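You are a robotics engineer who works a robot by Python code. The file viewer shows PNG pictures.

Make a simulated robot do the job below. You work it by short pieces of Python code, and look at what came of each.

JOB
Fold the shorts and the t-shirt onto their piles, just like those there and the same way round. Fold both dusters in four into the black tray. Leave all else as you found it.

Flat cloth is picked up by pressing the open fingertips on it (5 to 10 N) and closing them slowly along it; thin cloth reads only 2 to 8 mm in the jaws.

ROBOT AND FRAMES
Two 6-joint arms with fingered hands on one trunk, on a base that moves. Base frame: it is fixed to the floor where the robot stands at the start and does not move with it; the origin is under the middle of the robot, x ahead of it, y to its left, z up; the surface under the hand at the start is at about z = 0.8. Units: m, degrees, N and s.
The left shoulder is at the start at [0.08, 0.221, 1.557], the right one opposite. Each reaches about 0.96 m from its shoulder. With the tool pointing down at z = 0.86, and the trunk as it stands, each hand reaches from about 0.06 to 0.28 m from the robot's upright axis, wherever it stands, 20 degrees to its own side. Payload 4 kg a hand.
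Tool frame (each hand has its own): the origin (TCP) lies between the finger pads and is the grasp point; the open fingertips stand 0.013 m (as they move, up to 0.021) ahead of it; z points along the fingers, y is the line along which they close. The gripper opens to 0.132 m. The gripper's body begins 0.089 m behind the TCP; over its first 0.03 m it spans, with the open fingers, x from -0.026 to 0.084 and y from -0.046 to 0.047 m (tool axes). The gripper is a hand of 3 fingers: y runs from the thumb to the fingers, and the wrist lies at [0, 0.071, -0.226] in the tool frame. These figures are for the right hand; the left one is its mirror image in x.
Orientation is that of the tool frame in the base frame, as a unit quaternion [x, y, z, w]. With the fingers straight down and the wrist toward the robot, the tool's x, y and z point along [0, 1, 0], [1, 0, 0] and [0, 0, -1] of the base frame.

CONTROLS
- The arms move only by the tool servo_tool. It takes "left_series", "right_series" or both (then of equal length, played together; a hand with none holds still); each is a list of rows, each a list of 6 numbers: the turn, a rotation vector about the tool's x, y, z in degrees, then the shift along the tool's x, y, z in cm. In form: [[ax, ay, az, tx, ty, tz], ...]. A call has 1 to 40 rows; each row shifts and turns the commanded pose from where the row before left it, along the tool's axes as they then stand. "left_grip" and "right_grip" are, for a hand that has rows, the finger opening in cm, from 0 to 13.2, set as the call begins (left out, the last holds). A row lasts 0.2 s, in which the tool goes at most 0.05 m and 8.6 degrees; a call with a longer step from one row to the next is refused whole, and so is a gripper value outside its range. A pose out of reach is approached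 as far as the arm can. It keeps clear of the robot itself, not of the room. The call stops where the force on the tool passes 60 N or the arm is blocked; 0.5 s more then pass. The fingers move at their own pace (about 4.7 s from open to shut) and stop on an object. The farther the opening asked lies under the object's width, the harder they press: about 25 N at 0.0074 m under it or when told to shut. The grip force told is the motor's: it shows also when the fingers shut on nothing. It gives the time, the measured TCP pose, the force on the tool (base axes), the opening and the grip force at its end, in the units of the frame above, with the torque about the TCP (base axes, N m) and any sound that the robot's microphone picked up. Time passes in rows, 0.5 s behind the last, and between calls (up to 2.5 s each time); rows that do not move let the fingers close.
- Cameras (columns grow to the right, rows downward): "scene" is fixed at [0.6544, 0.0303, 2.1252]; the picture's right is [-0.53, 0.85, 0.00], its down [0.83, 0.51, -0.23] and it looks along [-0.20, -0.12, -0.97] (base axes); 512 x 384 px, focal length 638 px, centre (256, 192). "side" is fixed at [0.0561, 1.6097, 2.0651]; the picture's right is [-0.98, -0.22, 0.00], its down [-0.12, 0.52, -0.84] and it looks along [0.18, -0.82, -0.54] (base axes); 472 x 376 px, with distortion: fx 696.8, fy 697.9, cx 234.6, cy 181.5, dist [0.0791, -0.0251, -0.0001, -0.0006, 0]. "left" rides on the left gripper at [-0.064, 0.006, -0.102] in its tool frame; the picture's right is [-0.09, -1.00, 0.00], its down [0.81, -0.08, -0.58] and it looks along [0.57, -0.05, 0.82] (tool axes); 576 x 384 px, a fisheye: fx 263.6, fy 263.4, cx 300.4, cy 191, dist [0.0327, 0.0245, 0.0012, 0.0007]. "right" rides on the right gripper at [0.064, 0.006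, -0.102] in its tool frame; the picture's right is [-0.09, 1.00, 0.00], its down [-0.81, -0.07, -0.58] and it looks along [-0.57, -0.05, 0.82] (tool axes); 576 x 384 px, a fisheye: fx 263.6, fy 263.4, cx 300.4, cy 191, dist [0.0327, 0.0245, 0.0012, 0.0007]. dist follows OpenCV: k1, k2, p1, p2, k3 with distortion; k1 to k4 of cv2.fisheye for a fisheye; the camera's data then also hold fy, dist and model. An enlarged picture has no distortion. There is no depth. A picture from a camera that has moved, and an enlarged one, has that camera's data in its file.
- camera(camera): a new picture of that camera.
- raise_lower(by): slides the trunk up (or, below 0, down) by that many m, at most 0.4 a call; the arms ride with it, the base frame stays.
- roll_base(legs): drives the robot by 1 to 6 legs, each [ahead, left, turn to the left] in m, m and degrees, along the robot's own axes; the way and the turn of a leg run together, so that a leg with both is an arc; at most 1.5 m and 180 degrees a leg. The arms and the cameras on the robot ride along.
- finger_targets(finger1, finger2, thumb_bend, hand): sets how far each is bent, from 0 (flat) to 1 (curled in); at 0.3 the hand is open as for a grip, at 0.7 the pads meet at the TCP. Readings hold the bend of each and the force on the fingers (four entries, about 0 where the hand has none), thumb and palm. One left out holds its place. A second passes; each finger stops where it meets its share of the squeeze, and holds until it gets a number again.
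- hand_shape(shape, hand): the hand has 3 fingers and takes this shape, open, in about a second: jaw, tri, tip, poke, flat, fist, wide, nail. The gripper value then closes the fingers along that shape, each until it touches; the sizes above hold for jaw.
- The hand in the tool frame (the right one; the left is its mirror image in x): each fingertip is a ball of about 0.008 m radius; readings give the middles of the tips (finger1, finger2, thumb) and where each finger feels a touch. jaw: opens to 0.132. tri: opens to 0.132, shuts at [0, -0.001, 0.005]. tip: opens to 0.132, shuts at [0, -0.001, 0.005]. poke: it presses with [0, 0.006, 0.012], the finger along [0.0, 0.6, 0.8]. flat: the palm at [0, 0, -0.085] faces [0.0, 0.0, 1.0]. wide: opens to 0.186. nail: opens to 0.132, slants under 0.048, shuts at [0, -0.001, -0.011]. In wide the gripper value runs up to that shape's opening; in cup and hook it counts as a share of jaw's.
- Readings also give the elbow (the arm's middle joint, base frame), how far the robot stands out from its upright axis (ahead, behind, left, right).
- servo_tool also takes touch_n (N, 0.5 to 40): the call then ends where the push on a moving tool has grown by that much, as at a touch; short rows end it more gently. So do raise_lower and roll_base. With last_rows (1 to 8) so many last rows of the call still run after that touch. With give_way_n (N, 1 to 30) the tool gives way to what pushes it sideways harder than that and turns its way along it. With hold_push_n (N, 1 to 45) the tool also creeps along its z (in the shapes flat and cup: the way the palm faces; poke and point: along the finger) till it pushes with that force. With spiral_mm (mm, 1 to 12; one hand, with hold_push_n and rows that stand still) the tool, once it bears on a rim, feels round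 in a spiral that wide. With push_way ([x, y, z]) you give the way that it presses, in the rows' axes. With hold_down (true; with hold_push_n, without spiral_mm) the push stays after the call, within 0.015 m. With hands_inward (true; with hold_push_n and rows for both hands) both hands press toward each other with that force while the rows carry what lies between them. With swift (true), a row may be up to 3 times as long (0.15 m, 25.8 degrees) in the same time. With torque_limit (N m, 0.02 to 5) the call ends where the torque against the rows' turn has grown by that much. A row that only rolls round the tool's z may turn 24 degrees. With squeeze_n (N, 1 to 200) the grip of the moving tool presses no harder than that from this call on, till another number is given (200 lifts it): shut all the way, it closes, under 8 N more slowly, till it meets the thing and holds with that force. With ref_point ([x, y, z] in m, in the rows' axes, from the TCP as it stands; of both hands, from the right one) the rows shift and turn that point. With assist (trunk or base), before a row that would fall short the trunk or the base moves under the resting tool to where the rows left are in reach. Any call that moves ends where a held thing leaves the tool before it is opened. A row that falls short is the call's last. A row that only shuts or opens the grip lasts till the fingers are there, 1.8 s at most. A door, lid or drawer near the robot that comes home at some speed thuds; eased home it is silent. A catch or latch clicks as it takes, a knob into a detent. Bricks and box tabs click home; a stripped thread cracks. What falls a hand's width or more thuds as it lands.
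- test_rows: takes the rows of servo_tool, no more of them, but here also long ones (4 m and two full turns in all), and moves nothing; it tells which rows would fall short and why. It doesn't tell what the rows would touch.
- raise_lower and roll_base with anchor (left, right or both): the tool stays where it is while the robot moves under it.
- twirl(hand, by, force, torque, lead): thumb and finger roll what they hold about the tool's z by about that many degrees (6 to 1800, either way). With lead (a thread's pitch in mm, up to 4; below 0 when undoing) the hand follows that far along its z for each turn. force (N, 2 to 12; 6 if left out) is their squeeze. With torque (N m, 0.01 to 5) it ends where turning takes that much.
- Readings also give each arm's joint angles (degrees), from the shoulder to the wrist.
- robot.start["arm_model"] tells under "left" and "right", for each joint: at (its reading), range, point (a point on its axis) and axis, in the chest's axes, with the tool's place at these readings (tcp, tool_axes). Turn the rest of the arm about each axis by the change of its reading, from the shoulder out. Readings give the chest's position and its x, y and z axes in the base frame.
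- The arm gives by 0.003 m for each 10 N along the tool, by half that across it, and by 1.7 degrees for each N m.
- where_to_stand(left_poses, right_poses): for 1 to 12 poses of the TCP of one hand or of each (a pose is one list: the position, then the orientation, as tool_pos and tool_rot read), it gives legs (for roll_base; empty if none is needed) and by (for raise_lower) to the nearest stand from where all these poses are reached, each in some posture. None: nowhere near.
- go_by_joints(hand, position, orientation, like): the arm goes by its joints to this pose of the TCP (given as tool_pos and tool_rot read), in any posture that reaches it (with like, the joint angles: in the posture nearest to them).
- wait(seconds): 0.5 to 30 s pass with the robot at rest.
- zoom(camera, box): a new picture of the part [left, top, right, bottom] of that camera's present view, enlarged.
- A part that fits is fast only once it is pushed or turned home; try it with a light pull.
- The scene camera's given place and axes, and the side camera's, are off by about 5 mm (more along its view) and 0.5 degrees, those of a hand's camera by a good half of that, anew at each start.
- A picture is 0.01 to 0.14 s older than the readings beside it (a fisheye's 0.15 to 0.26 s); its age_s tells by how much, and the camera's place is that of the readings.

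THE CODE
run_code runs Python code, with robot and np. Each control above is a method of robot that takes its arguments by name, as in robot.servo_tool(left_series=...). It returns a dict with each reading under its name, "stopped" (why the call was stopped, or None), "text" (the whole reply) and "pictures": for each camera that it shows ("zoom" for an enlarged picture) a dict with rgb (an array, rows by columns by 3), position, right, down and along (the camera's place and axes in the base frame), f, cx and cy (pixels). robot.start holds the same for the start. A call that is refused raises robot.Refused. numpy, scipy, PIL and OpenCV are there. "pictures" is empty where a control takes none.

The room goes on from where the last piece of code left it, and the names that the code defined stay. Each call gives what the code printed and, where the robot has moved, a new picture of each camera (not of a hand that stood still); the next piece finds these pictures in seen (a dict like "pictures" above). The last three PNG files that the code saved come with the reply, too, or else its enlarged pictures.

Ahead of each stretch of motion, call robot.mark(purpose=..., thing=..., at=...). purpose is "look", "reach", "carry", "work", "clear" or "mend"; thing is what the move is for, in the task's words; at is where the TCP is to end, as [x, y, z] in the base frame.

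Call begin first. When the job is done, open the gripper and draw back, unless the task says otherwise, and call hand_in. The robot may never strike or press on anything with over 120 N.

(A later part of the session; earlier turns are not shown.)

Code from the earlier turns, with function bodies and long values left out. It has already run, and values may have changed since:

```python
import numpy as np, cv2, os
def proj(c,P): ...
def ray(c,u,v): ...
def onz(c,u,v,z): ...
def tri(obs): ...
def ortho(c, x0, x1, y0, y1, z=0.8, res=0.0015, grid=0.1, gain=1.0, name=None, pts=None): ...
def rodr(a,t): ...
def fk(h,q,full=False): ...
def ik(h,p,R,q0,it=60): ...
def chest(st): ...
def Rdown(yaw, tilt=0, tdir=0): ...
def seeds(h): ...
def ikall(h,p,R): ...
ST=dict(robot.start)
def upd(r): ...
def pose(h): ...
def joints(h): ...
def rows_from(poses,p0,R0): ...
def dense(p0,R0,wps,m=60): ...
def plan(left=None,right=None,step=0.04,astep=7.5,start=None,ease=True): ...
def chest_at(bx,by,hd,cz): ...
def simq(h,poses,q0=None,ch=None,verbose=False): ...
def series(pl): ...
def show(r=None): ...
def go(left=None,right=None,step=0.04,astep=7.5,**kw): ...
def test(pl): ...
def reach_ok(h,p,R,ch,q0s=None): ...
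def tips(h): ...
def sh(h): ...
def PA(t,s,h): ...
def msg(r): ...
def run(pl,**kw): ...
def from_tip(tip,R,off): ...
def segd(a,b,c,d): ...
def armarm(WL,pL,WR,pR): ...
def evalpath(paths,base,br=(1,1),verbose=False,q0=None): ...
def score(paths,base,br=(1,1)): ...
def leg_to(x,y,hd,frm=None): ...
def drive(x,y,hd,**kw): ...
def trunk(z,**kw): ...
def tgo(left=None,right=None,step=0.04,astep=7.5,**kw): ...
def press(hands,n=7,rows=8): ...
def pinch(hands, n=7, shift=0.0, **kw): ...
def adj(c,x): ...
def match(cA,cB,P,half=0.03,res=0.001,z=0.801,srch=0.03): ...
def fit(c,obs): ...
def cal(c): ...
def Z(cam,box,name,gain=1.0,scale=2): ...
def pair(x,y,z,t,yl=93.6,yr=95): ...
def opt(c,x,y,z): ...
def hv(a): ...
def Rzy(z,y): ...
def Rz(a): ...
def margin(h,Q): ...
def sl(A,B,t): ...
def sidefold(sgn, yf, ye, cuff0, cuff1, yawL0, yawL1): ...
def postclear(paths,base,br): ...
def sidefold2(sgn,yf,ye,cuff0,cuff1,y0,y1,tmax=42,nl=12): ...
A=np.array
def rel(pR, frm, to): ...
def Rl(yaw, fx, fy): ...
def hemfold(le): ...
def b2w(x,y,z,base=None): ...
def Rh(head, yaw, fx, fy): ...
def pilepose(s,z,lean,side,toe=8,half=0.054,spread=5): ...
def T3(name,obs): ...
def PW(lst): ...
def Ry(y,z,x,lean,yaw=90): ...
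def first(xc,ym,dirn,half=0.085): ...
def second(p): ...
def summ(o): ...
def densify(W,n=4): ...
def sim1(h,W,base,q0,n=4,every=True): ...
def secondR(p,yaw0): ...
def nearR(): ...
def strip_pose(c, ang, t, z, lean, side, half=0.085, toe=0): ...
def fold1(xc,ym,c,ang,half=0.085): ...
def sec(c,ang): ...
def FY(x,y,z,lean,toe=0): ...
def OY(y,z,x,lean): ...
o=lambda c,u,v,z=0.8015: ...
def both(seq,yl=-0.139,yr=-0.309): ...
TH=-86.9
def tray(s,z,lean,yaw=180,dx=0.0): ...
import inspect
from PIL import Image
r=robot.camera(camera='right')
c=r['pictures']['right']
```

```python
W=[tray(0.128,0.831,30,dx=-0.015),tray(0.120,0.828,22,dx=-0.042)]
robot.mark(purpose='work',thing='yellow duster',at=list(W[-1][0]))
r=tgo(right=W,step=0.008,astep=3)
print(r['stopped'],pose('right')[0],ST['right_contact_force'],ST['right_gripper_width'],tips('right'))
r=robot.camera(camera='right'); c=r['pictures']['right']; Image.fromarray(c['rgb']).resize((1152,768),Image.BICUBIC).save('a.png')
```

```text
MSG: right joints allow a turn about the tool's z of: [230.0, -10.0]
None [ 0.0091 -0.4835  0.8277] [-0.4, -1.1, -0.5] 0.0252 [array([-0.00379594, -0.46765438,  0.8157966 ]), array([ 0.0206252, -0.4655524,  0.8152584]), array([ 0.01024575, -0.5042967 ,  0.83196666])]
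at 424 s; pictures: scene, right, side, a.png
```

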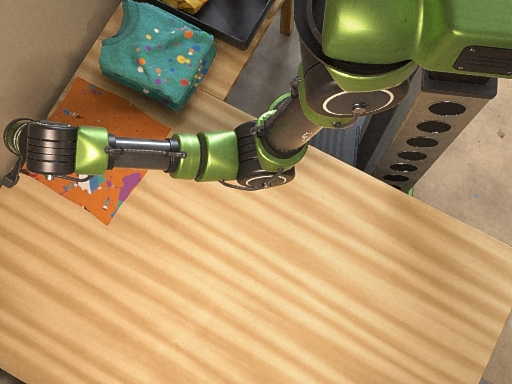

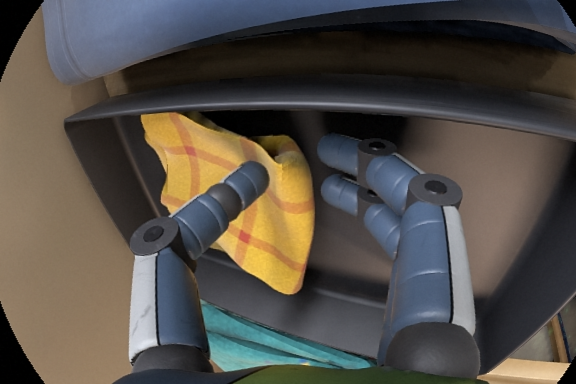

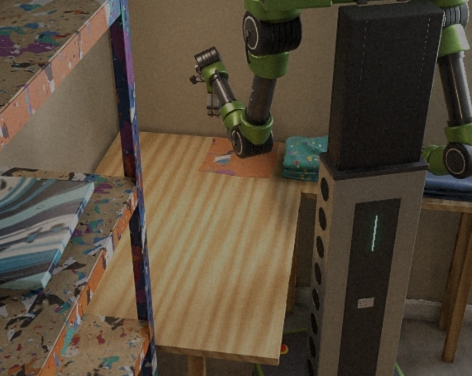

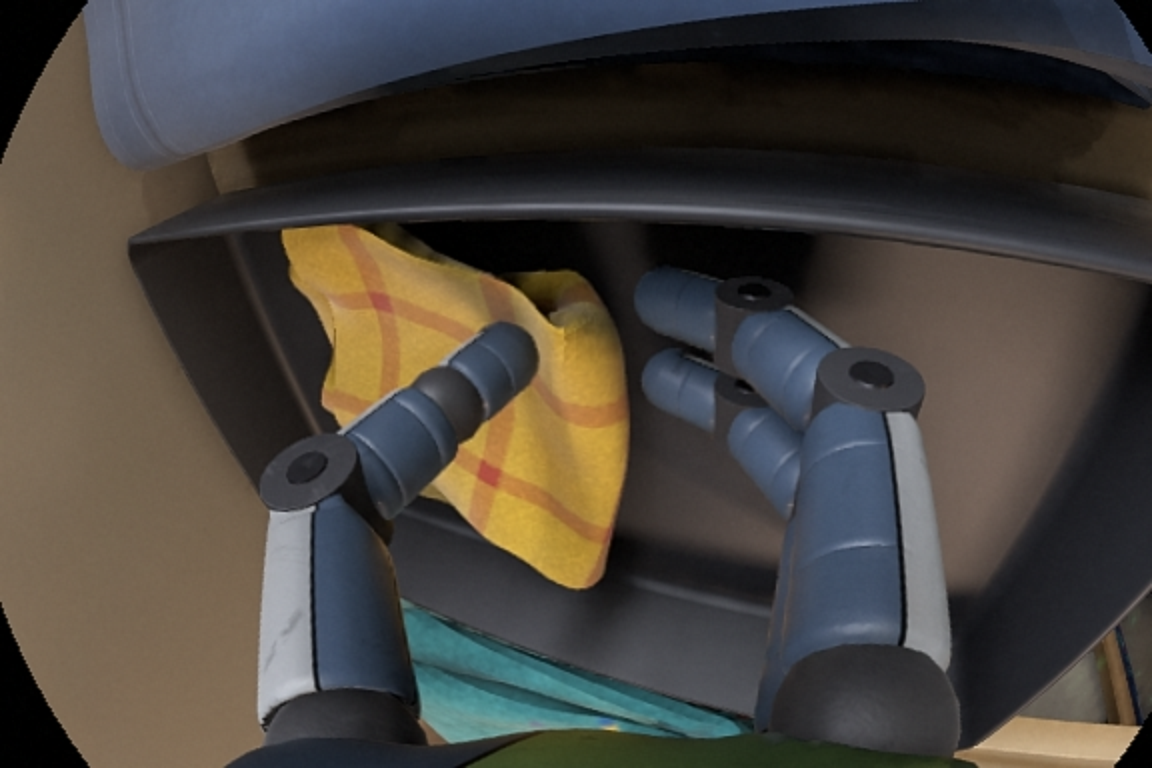

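```python
W=[tray(0.118,0.86,22,dx=-0.040),tray(0.125,0.91,22,dx=-0.01),tray(0.145,0.955,22,dx=0.075)]
simq('right',W,verbose=True)
robot.mark(purpose='clear',thing='yellow duster',at=list(W[-1][0]))
r=tgo(right=W,step=0.025,astep=5,right_grip=3.0)
print(r['stopped'],pose('right')[0],ST['right_contact_force'],ST['right_gripper_width'])
robot.wait(seconds=0.5)
r=robot.camera(camera='right'); c=r['pictures']['right']; Image.fromarray(c['rgb']).resize((1152,768),Image.BICUBIC).save('a.png')
cY1=c
ortho(c,-0.08,0.2,-0.70,-0.33,z=0.812,res=0.0005,grid=0.05,gain=1.3,name='b.png');
```

```text
[ 0.011 -0.481  0.86 ] [ -11  -39  120  -54  -36 -115] 0.0001 elb [-0.19 -0.06  1.13] wr [ 0.   -0.33  1.04]
[ 0.041 -0.486  0.91 ] [ -19  -36  128  -50  -49 -119] 0.0 elb [-0.2  -0.09  1.13] wr [ 0.03 -0.34  1.09]
[ 0.127 -0.502  0.955] [ -32  -23  128  -50  -67 -122] 0.0 elb [-0.17 -0.17  1.09] wr [ 0.12 -0.35  1.14]
MSG: right joints allow a turn about the tool's z of: [60.0, -30.0]
None [ 0.1278 -0.501   0.9553] [-0.6, -0.5, -0.6] 0.0308
at 427 s; pictures: scene, right, side, a.png, b.png
```

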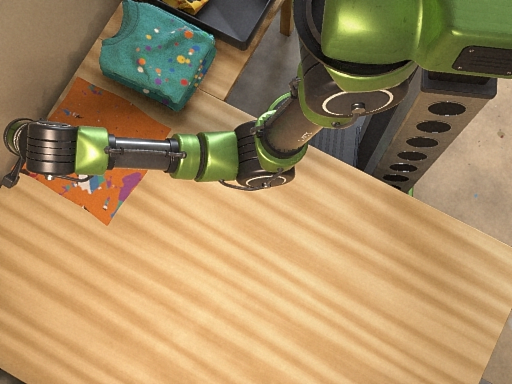

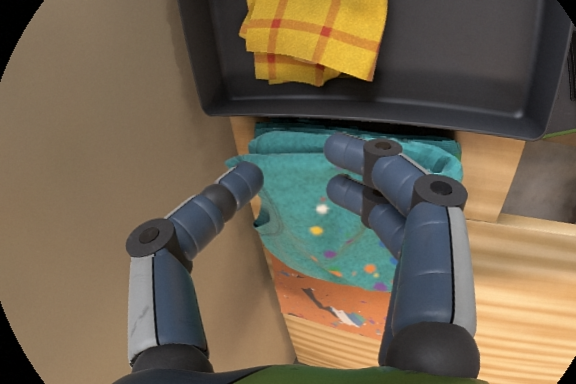

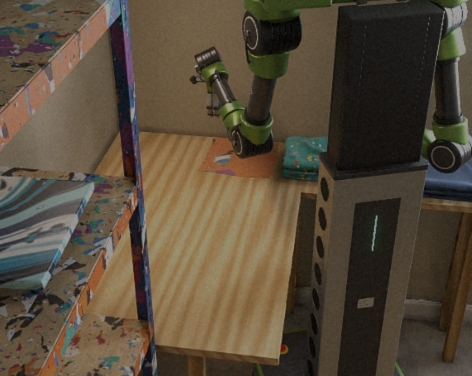

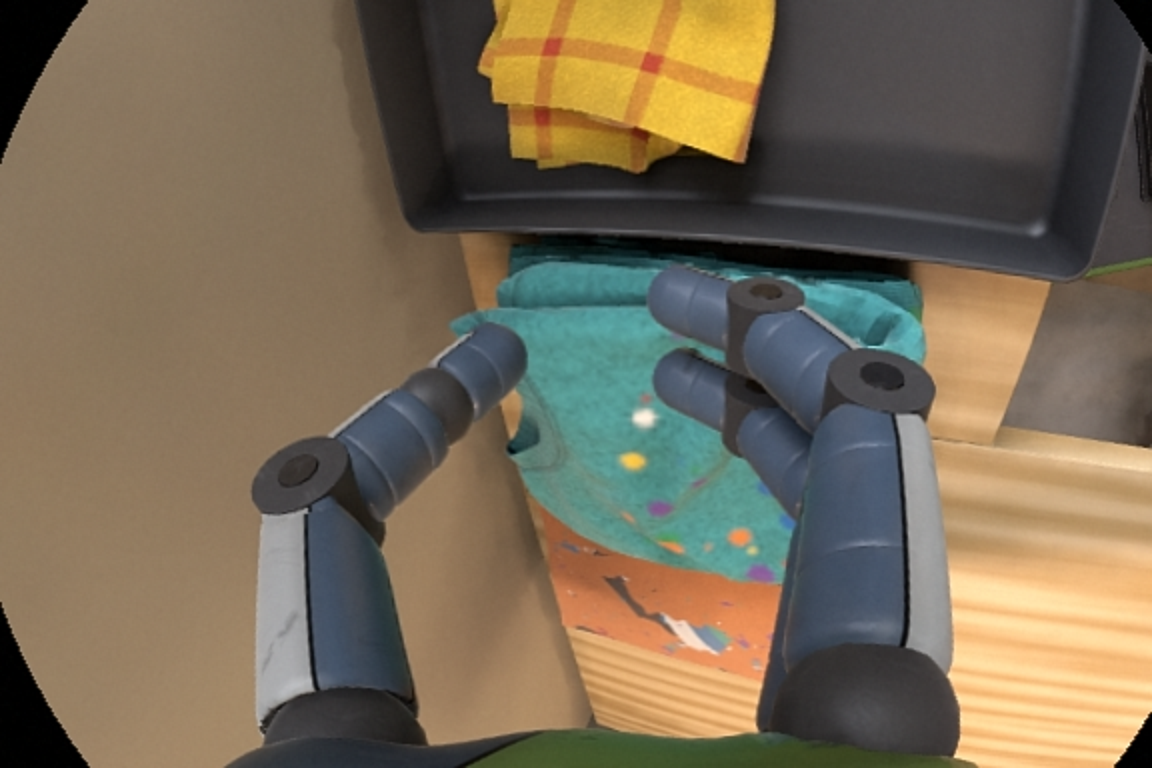

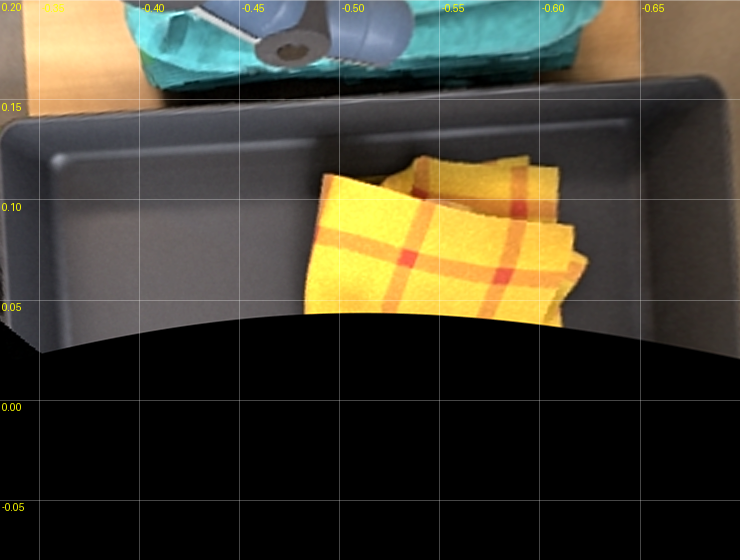

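```python
r=robot.camera(camera='left'); cL=r['pictures']['left']; Image.fromarray(cL['rgb']).resize((1152,768),Image.BICUBIC).save('a.png')
print(proj(cL,A([[0.05,-0.55,0.82]])))
Z('right',[220,0,420,110],'b.png',1.1,2)
Z('scene',[150,0,240,40],'c.png',1.3,2)
```

```text
[[295.30568715 331.31042073]]
at 427 s; pictures: a.png, b.png, c.png
```

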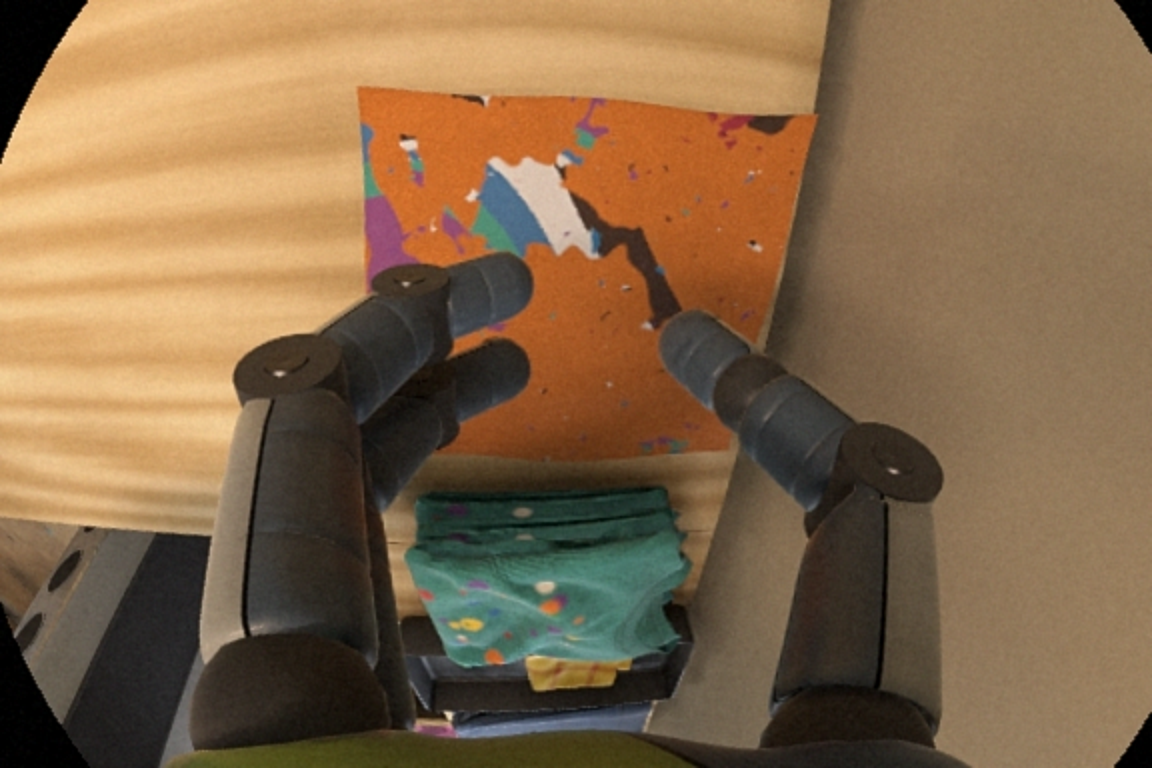

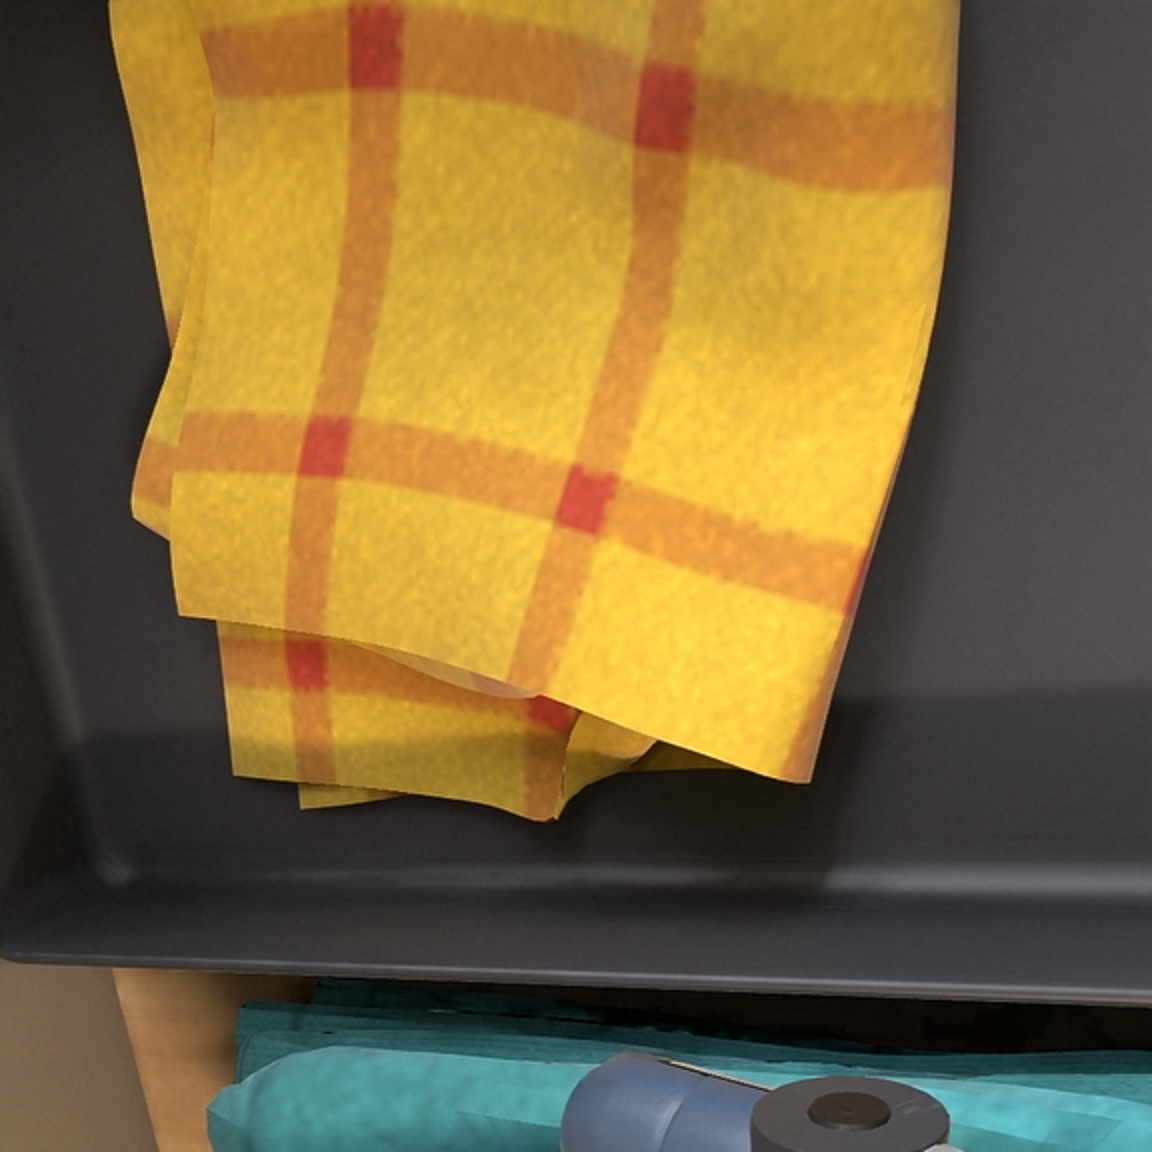

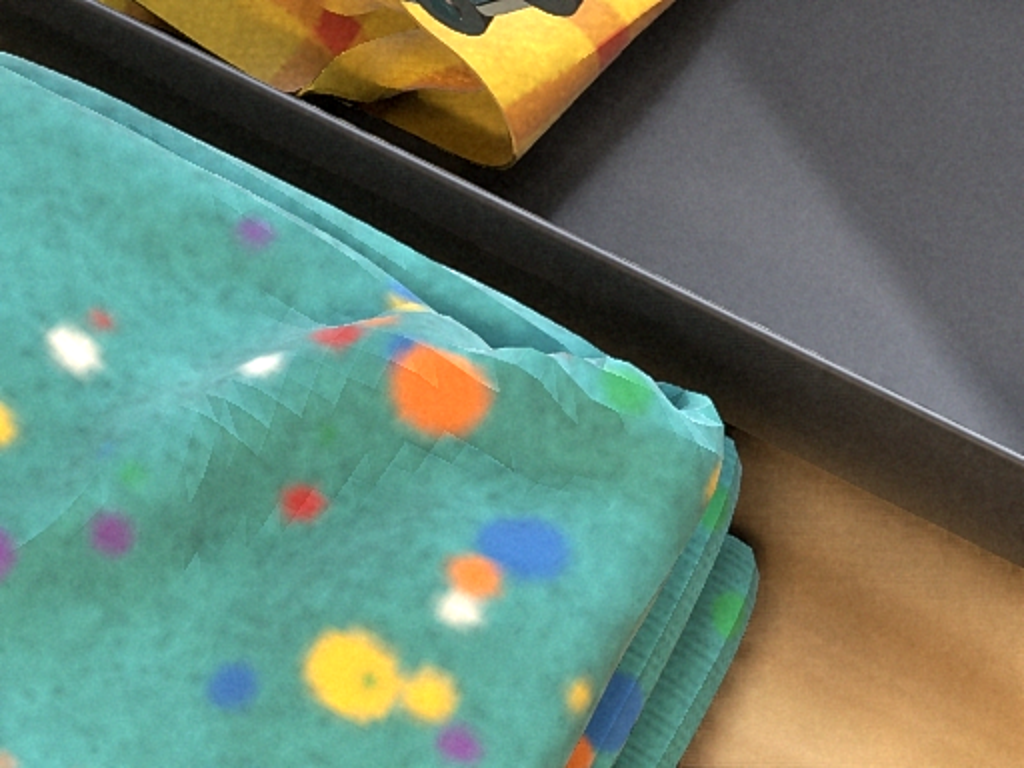

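```python
cz=Z('left',[250,315,330,360],'a.png',1.5,2)
czr=Z('right',[220,0,420,110],'b.png',1.1,2)
for n,(u,v) in dict(topcorner=(178,614),top2=(133,517),l3=(233,776),l4=(301,808),foldcorner=(812,783),bump=(553,820),farTop=(203,35),far2=(110,5)).items():
    print(n,[np.round(o(czr,u,v,z),3) for z in (0.808,0.82,0.835)])
```

```text
topcorner [array([ 0.088, -0.619,  0.808]), array([ 0.087, -0.611,  0.82 ]), array([ 0.085, -0.601,  0.835])]
top2 [array([ 0.072, -0.625,  0.808]), array([ 0.071, -0.617,  0.82 ]), array([ 0.071, -0.607,  0.835])]
l3 [array([ 0.118, -0.611,  0.808]), array([ 0.115, -0.603,  0.82 ]), array([ 0.112, -0.594,  0.835])]
l4 [array([ 0.124, -0.595,  0.808]), array([ 0.121, -0.589,  0.82 ]), array([ 0.117, -0.58 ,  0.835])]
foldcorner [array([ 0.114, -0.491,  0.808]), array([ 0.112, -0.49 ,  0.82 ]), array([ 0.109, -0.488,  0.835])]
bump [array([ 0.123, -0.54 ,  0.808]), array([ 0.12 , -0.536,  0.82 ]), array([ 0.116, -0.531,  0.835])]
farTop [array([ 0.01 , -0.598,  0.808]), array([ 0.012, -0.591,  0.82 ]), array([ 0.016, -0.582,  0.835])]
far2 [array([ 0.005, -0.614,  0.808]), array([ 0.007, -0.606,  0.82 ]), array([ 0.011, -0.597,  0.835])]
at 427 s; pictures: a.png, b.png
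```

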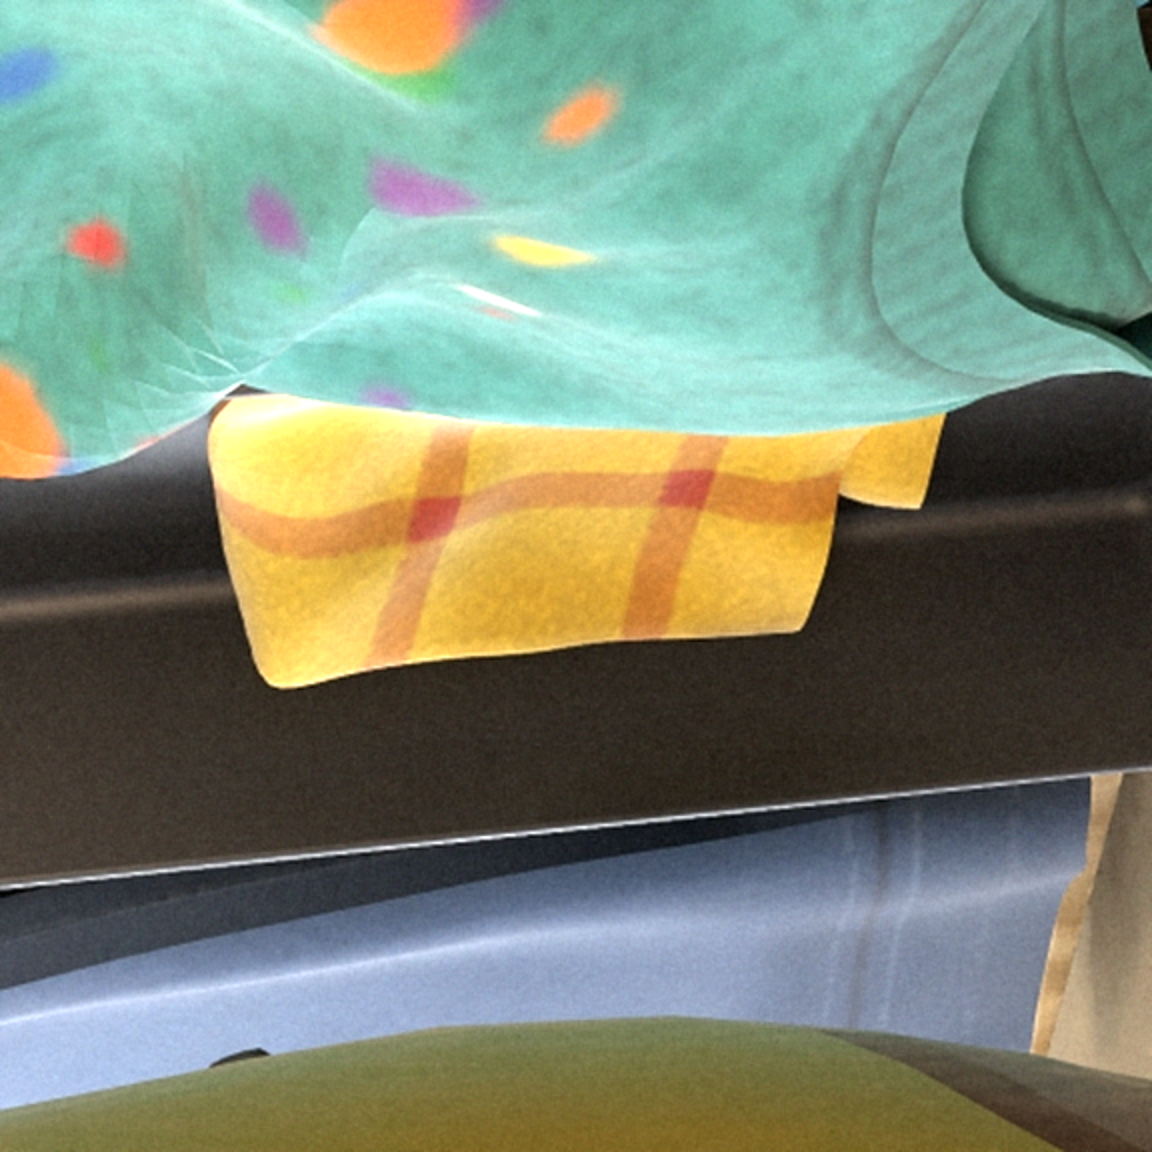

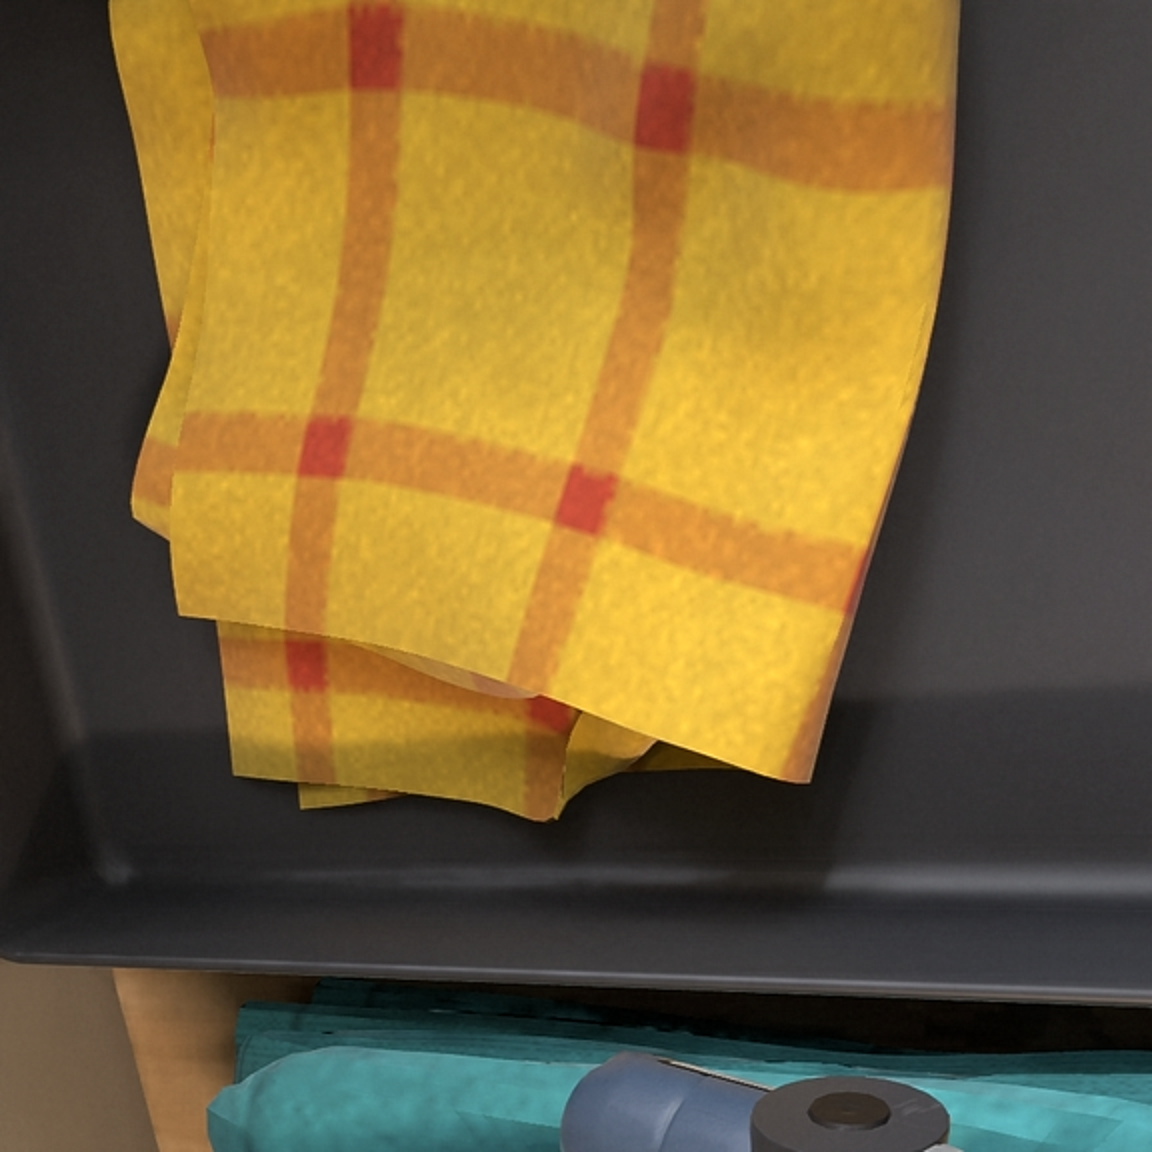

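```python
T3('A',[(czr,375,45),(cz,688,488)])
T3('B',[(czr,665,108),(cz,435,520)])
for n,(u,v) in dict(c1=(800,630),c2=(280,688),c3=(920,506)).items():
    print(n,[np.round(o(cz,u,v,z),3) for z in (0.808,0.82,0.83)])
for n,(u,v) in dict(C=(325,447),D=(587,498),E=(307,665),F=(550,710)).items():
    print(n,[np.round(o(czr,u,v,z),3) for z in (0.808,0.82,0.835)])
```

```text
A [ 0.0155 -0.5623  0.8137] [0.0033 0.0033]
B [ 0.0274 -0.5166  0.8211] [0.0033 0.0033]
c1 [array([-0.056, -0.588,  0.808]), array([-0.025, -0.583,  0.82 ]), array([-0.   , -0.579,  0.83 ])]
c2 [array([-0.066, -0.489,  0.808]), array([-0.035, -0.489,  0.82 ]), array([-0.01 , -0.488,  0.83 ])]
c3 [array([-0.007, -0.605,  0.808]), array([ 0.021, -0.599,  0.82 ]), array([ 0.044, -0.595,  0.83 ])]
C [array([ 0.062, -0.583,  0.808]), array([ 0.062, -0.577,  0.82 ]), array([ 0.062, -0.569,  0.835])]
D [array([ 0.071, -0.534,  0.808]), array([ 0.071, -0.53 ,  0.82 ]), array([ 0.07 , -0.526,  0.835])]
E [array([ 0.097, -0.591,  0.808]), array([ 0.095, -0.584,  0.82 ]), array([ 0.093, -0.576,  0.835])]
F [array([ 0.104, -0.54 ,  0.808]), array([ 0.102, -0.536,  0.82 ]), array([ 0.099, -0.531,  0.835])]
at 427 s; pictures: none, as the robot has not moved
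```

```python
def movecam(c,frm,to):
    p0,R0=frm; p1,R1=to; M=R1@R0.T
    d=dict(c); d['position']=p1+M@(A(c['position'])-p0)
    for k in ('right','down','along'): d[k]=M@A(c[k])
    return d
cur=pose('right'); cmd=tray(0.145,0.955,22,dx=0.075); old=tray(0.120,0.828,22,dx=-0.042)
old=(A([0.0091,-0.4835,0.8277]),cur[1])
cO=movecam(cY1,cur,old)
import types
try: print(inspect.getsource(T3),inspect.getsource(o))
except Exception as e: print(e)
T3('A',[(czr,375,45),(cO,379,301),(cz,688,488)])
T3('D',[(czr,587,498),(cO,489,473)])
T3('foldcorner',[(czr,812,783),(cO,590,588)])
T3('topcorner-x',[(cz,800,630),(cO,283,231)])
T3('fold-x',[(cz,280,688),(cO,560,328)])
T3('corner2',[(czr,133,517),(cO,322,402)])
```

```text
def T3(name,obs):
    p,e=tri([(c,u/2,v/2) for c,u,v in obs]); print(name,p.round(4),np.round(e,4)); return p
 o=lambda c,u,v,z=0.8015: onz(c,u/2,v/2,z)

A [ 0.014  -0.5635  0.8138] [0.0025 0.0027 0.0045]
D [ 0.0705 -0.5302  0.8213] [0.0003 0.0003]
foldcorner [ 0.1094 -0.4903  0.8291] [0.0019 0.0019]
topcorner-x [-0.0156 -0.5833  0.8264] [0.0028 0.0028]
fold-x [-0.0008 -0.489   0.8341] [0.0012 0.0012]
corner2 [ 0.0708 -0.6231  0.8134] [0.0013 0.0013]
at 427 s; pictures: none, as the robot has not moved
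```

```python
print(ST['right_fingertips'])
def TY(x,y,z,lean=0): return (A([x,y,z]),Rh(TH,180,lean,0))
W=[TY(0.06,-0.535,0.925,10),TY(0.022,-0.555,0.885,2),TY(0.02,-0.556,0.842,0)]
Q,E,_=simq('right',W+[TY(0.02,-0.556,0.826),TY(0.06,-0.556,0.826),TY(0.07,-0.55,0.93,8)],verbose=True)
pl=plan(None,W,0.025,5); print(robot.test_rows(**series(pl))['text'][:300])
```

```text
[[0.0118, 0.0231, 0.0045], [-0.0121, 0.023, 0.0048], [0.0007, -0.0236, 0.0035]]
[ 0.06  -0.535  0.925] [  -8  -22  127  -25  -61 -147] 0.0002 elb [-0.13 -0.14  1.09] wr [ 0.05 -0.43  1.13]
[ 0.022 -0.555  0.885] [   5  -18  119  -12  -61 -161] 0.0 elb [-0.1  -0.15  1.08] wr [ 0.02 -0.48  1.11]
[ 0.02  -0.556  0.842] [   6  -17  112  -12  -56 -161] 0.0 elb [-0.1  -0.16  1.08] wr [ 0.02 -0.49  1.07]
[ 0.02  -0.556  0.826] [   6  -17  109  -12  -54 -160] 0.0 elb [-0.1  -0.16  1.08] wr [ 0.02 -0.49  1.05]
[ 0.06  -0.556  0.826] [  -2  -14  107  -17  -56 -151] 0.0 elb [-0.1  -0.18  1.08] wr [ 0.06 -0.49  1.05]
[ 0.07 -0.55  0.93] [  -7  -18  125  -23  -64 -149] 0.0 elb [-0.11 -0.16  1.08] wr [ 0.06 -0.45  1.14]
every row is in reach
right fingertips at the last pose, as now bent (base frame): [[0.007, -0.534, 0.837], [0.031, -0.532, 0.837], [0.021, -0.58, 0.837]]
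at 427 s; pictures: scene, side
```

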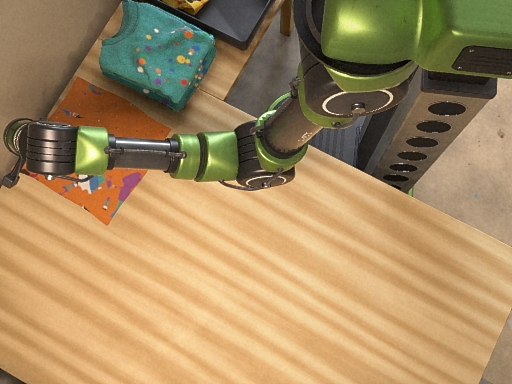

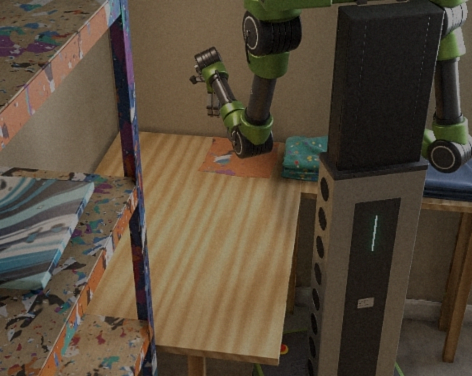

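```python
W=[TY(0.06,-0.535,0.925,10),TY(0.022,-0.555,0.885,2),TY(0.02,-0.556,0.83,0)]
robot.mark(purpose='reach',thing='yellow duster',at=[0.02,-0.556,0.824])
r=tgo(right=W,step=0.025,astep=5)
print(r['stopped'],pose('right')[0],ST['right_contact_force'])
r=upd(robot.servo_tool(right_series=[[0,0,0,0,0,0.15]]*8,touch_n=3))
print(r['stopped'],pose('right')[0],ST['right_contact_force'],ST.get('right_touch'),ST['right_finger forces'])
r=robot.camera(camera='right'); c=r['pictures']['right']; Image.fromarray(c['rgb']).resize((1152,768),Image.BICUBIC).save('a.png')
```

```text
MSG: right joints allow a turn about the tool's z of: [100.0, -10.0]
None [ 0.0202 -0.5554  0.8288] [-0.2, -0.3, 0.2]
stopped in row 8 (right hand): the force on the tool changed by as much as was asked; the commanded pose now lies on the row's line, as far along as the tool got [ 0.0207 -0.5559  0.8234] [-0.1, -0.2, 1.5] [[0.0161, 0.0331, 0.0098], None, None] [0.0, 0.0, 0.0, 0.0, 0.0, 0.0]
at 431 s; pictures: scene, right, side, a.png
```

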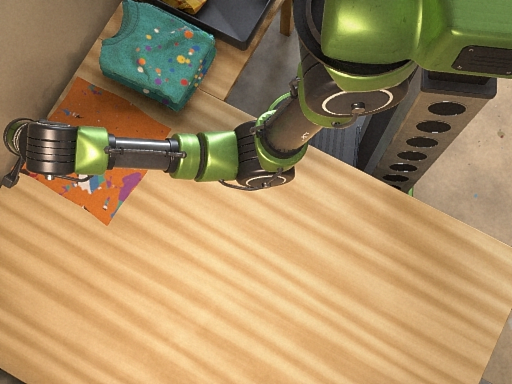

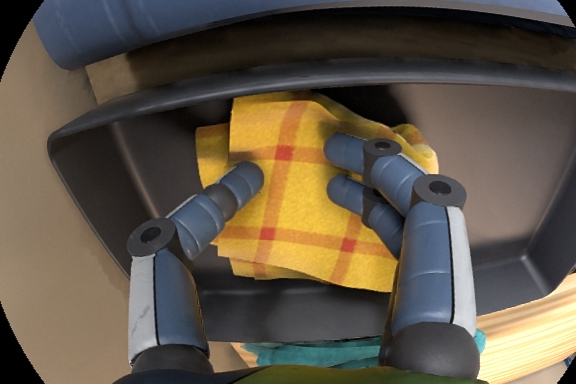

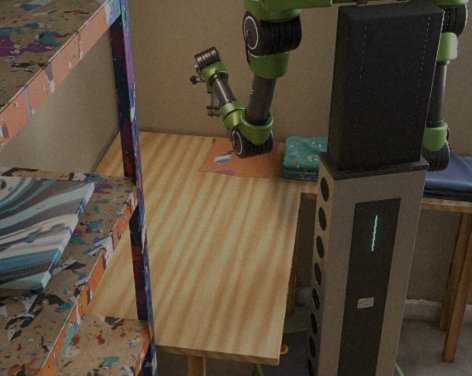

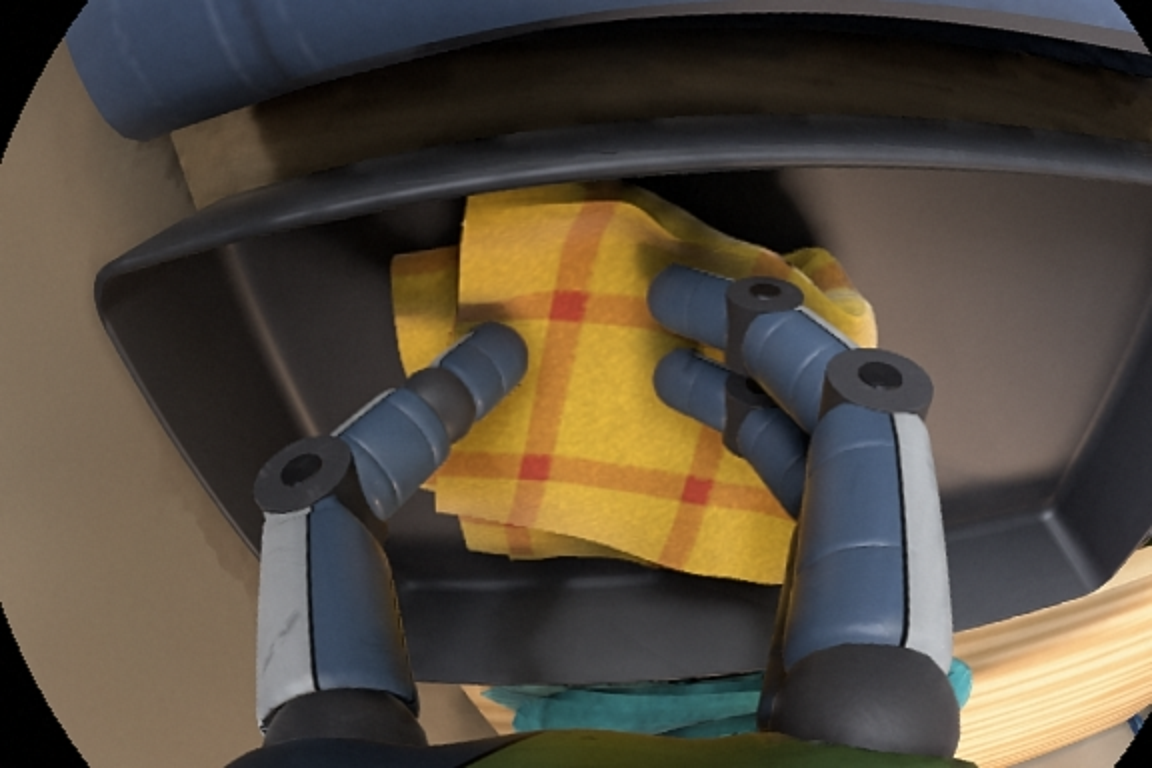

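```python
c0=c
W=[TY(0.022,-0.556,0.8258,0),TY(0.040,-0.559,0.8258,0)]
robot.mark(purpose='work',thing='yellow duster',at=list(W[-1][0]))
r=tgo(right=W,step=0.004,astep=3)
print(r['stopped'],pose('right')[0],ST['right_contact_force'])
r=robot.camera(camera='right'); c=r['pictures']['right']; Image.fromarray(c['rgb']).resize((1152,768),Image.BICUBIC).save('a.png')
ortho(c0,-0.04,0.16,-0.68,-0.44,z=0.812,res=0.0004,grid=0.02,gain=1.2,name='b.png');
ortho(c,-0.04,0.16,-0.68,-0.44,z=0.812,res=0.0004,grid=0.02,gain=1.2,name='c.png');
```

```text
MSG: right joints allow a turn about the tool's z of: [100.0, -10.0]
None [ 0.0389 -0.5583  0.8254] [-0.4, 0.1, -0.1]
at 433 s; pictures: scene, right, side, a.png, b.png, c.png
```

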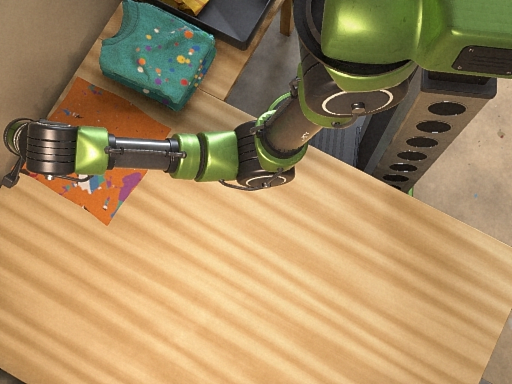

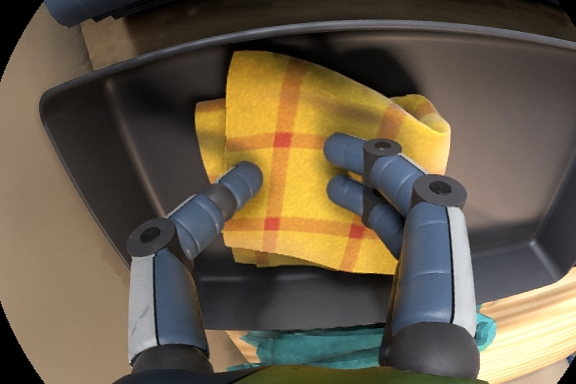

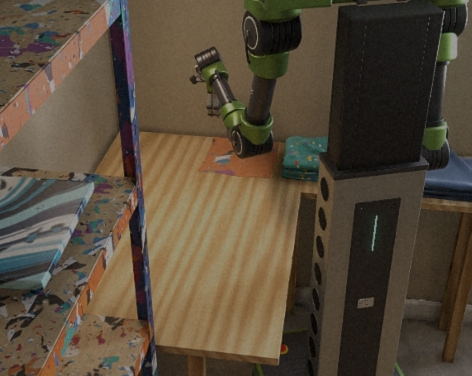

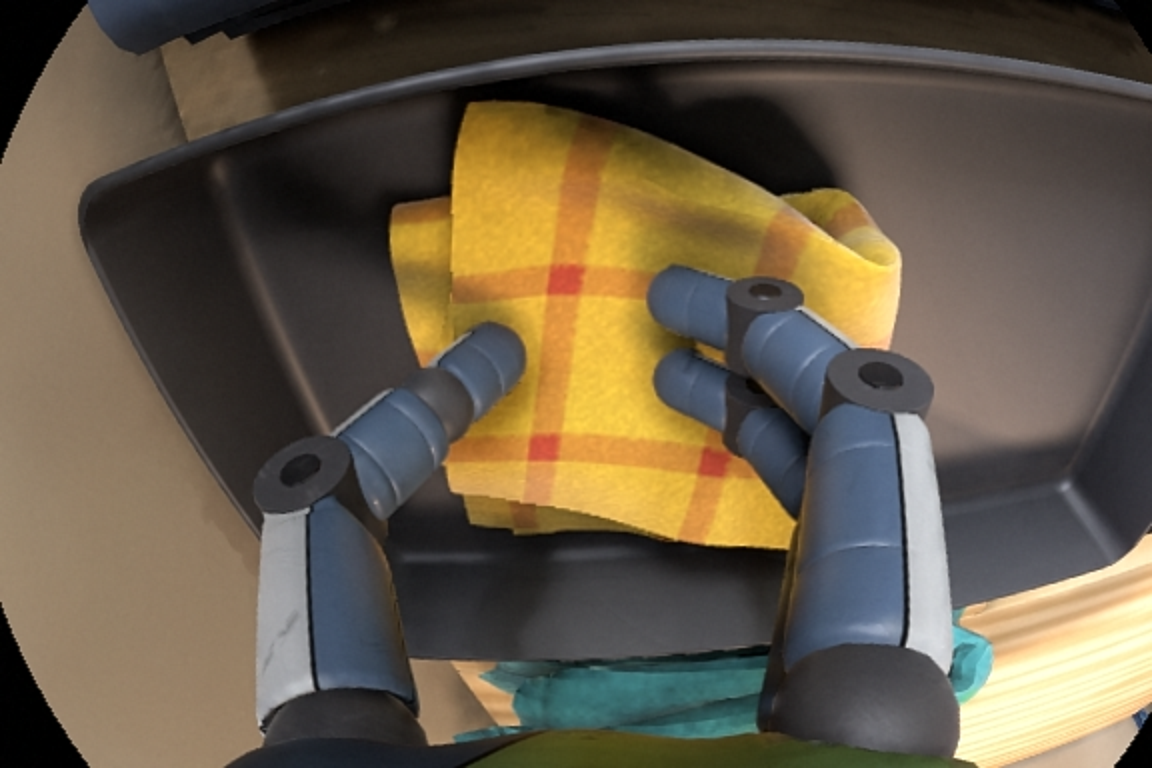

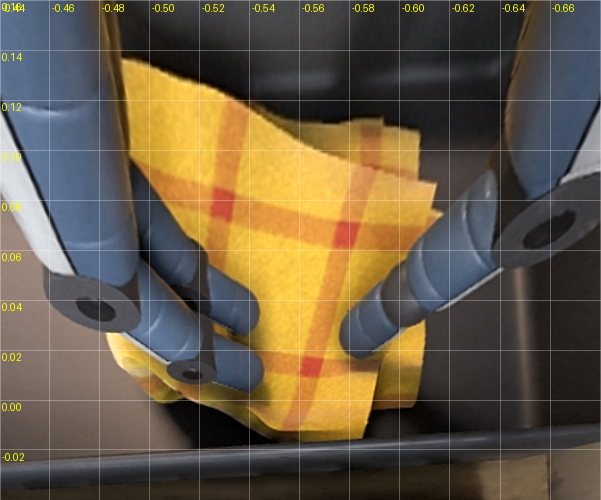

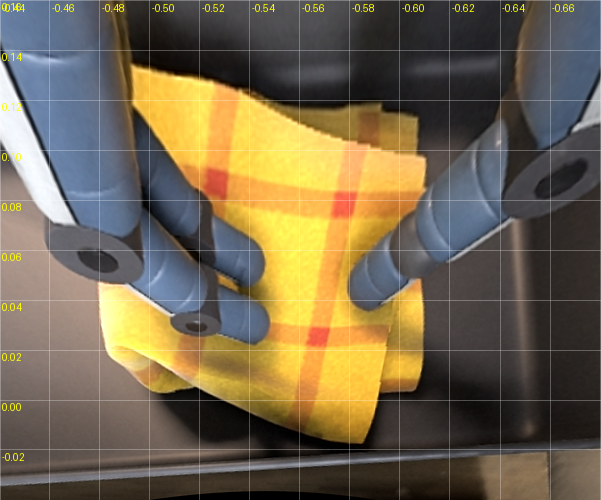

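```python
W=[TY(0.051,-0.561,0.8258,0)]
robot.mark(purpose='work',thing='yellow duster',at=list(W[-1][0]))
pl1=W+[TY(0.053,-0.560,0.845,0)]
r=tgo(right=pl1,step=0.005,astep=3)
W=[TY(0.056,-0.55,0.89,3),TY(0.075,-0.535,0.935,6)]
robot.mark(purpose='clear',thing='yellow duster',at=list(W[-1][0]))
r=tgo(right=W,step=0.025,astep=5)
print(r['stopped'],pose('right')[0],ST['right_contact_force'])
r=robot.camera(camera='right'); c=r['pictures']['right']; cY2=c; Image.fromarray(c['rgb']).resize((1152,768),Image.BICUBIC).save('a.png')
ortho(c,-0.04,0.16,-0.68,-0.44,z=0.815,res=0.0004,grid=0.02,gain=1.2,name='b.png');
r=robot.camera(camera='left'); cL=r['pictures']['left']
ortho(cL,0.30,0.66,-0.68,-0.34,z=0.8015,res=0.0005,grid=0.02,gain=1.2,name='c.png');
```

```text
MSG: right joints allow a turn about the tool's z of: [90.0, -10.0]
MSG: right joints allow a turn about the tool's z of: [70.0, -20.0]
None [ 0.0748 -0.5348  0.9358] [-0.1, -0.5, -0.7]
at 436 s; pictures: scene, right, side, a.png, b.png, c.png
```

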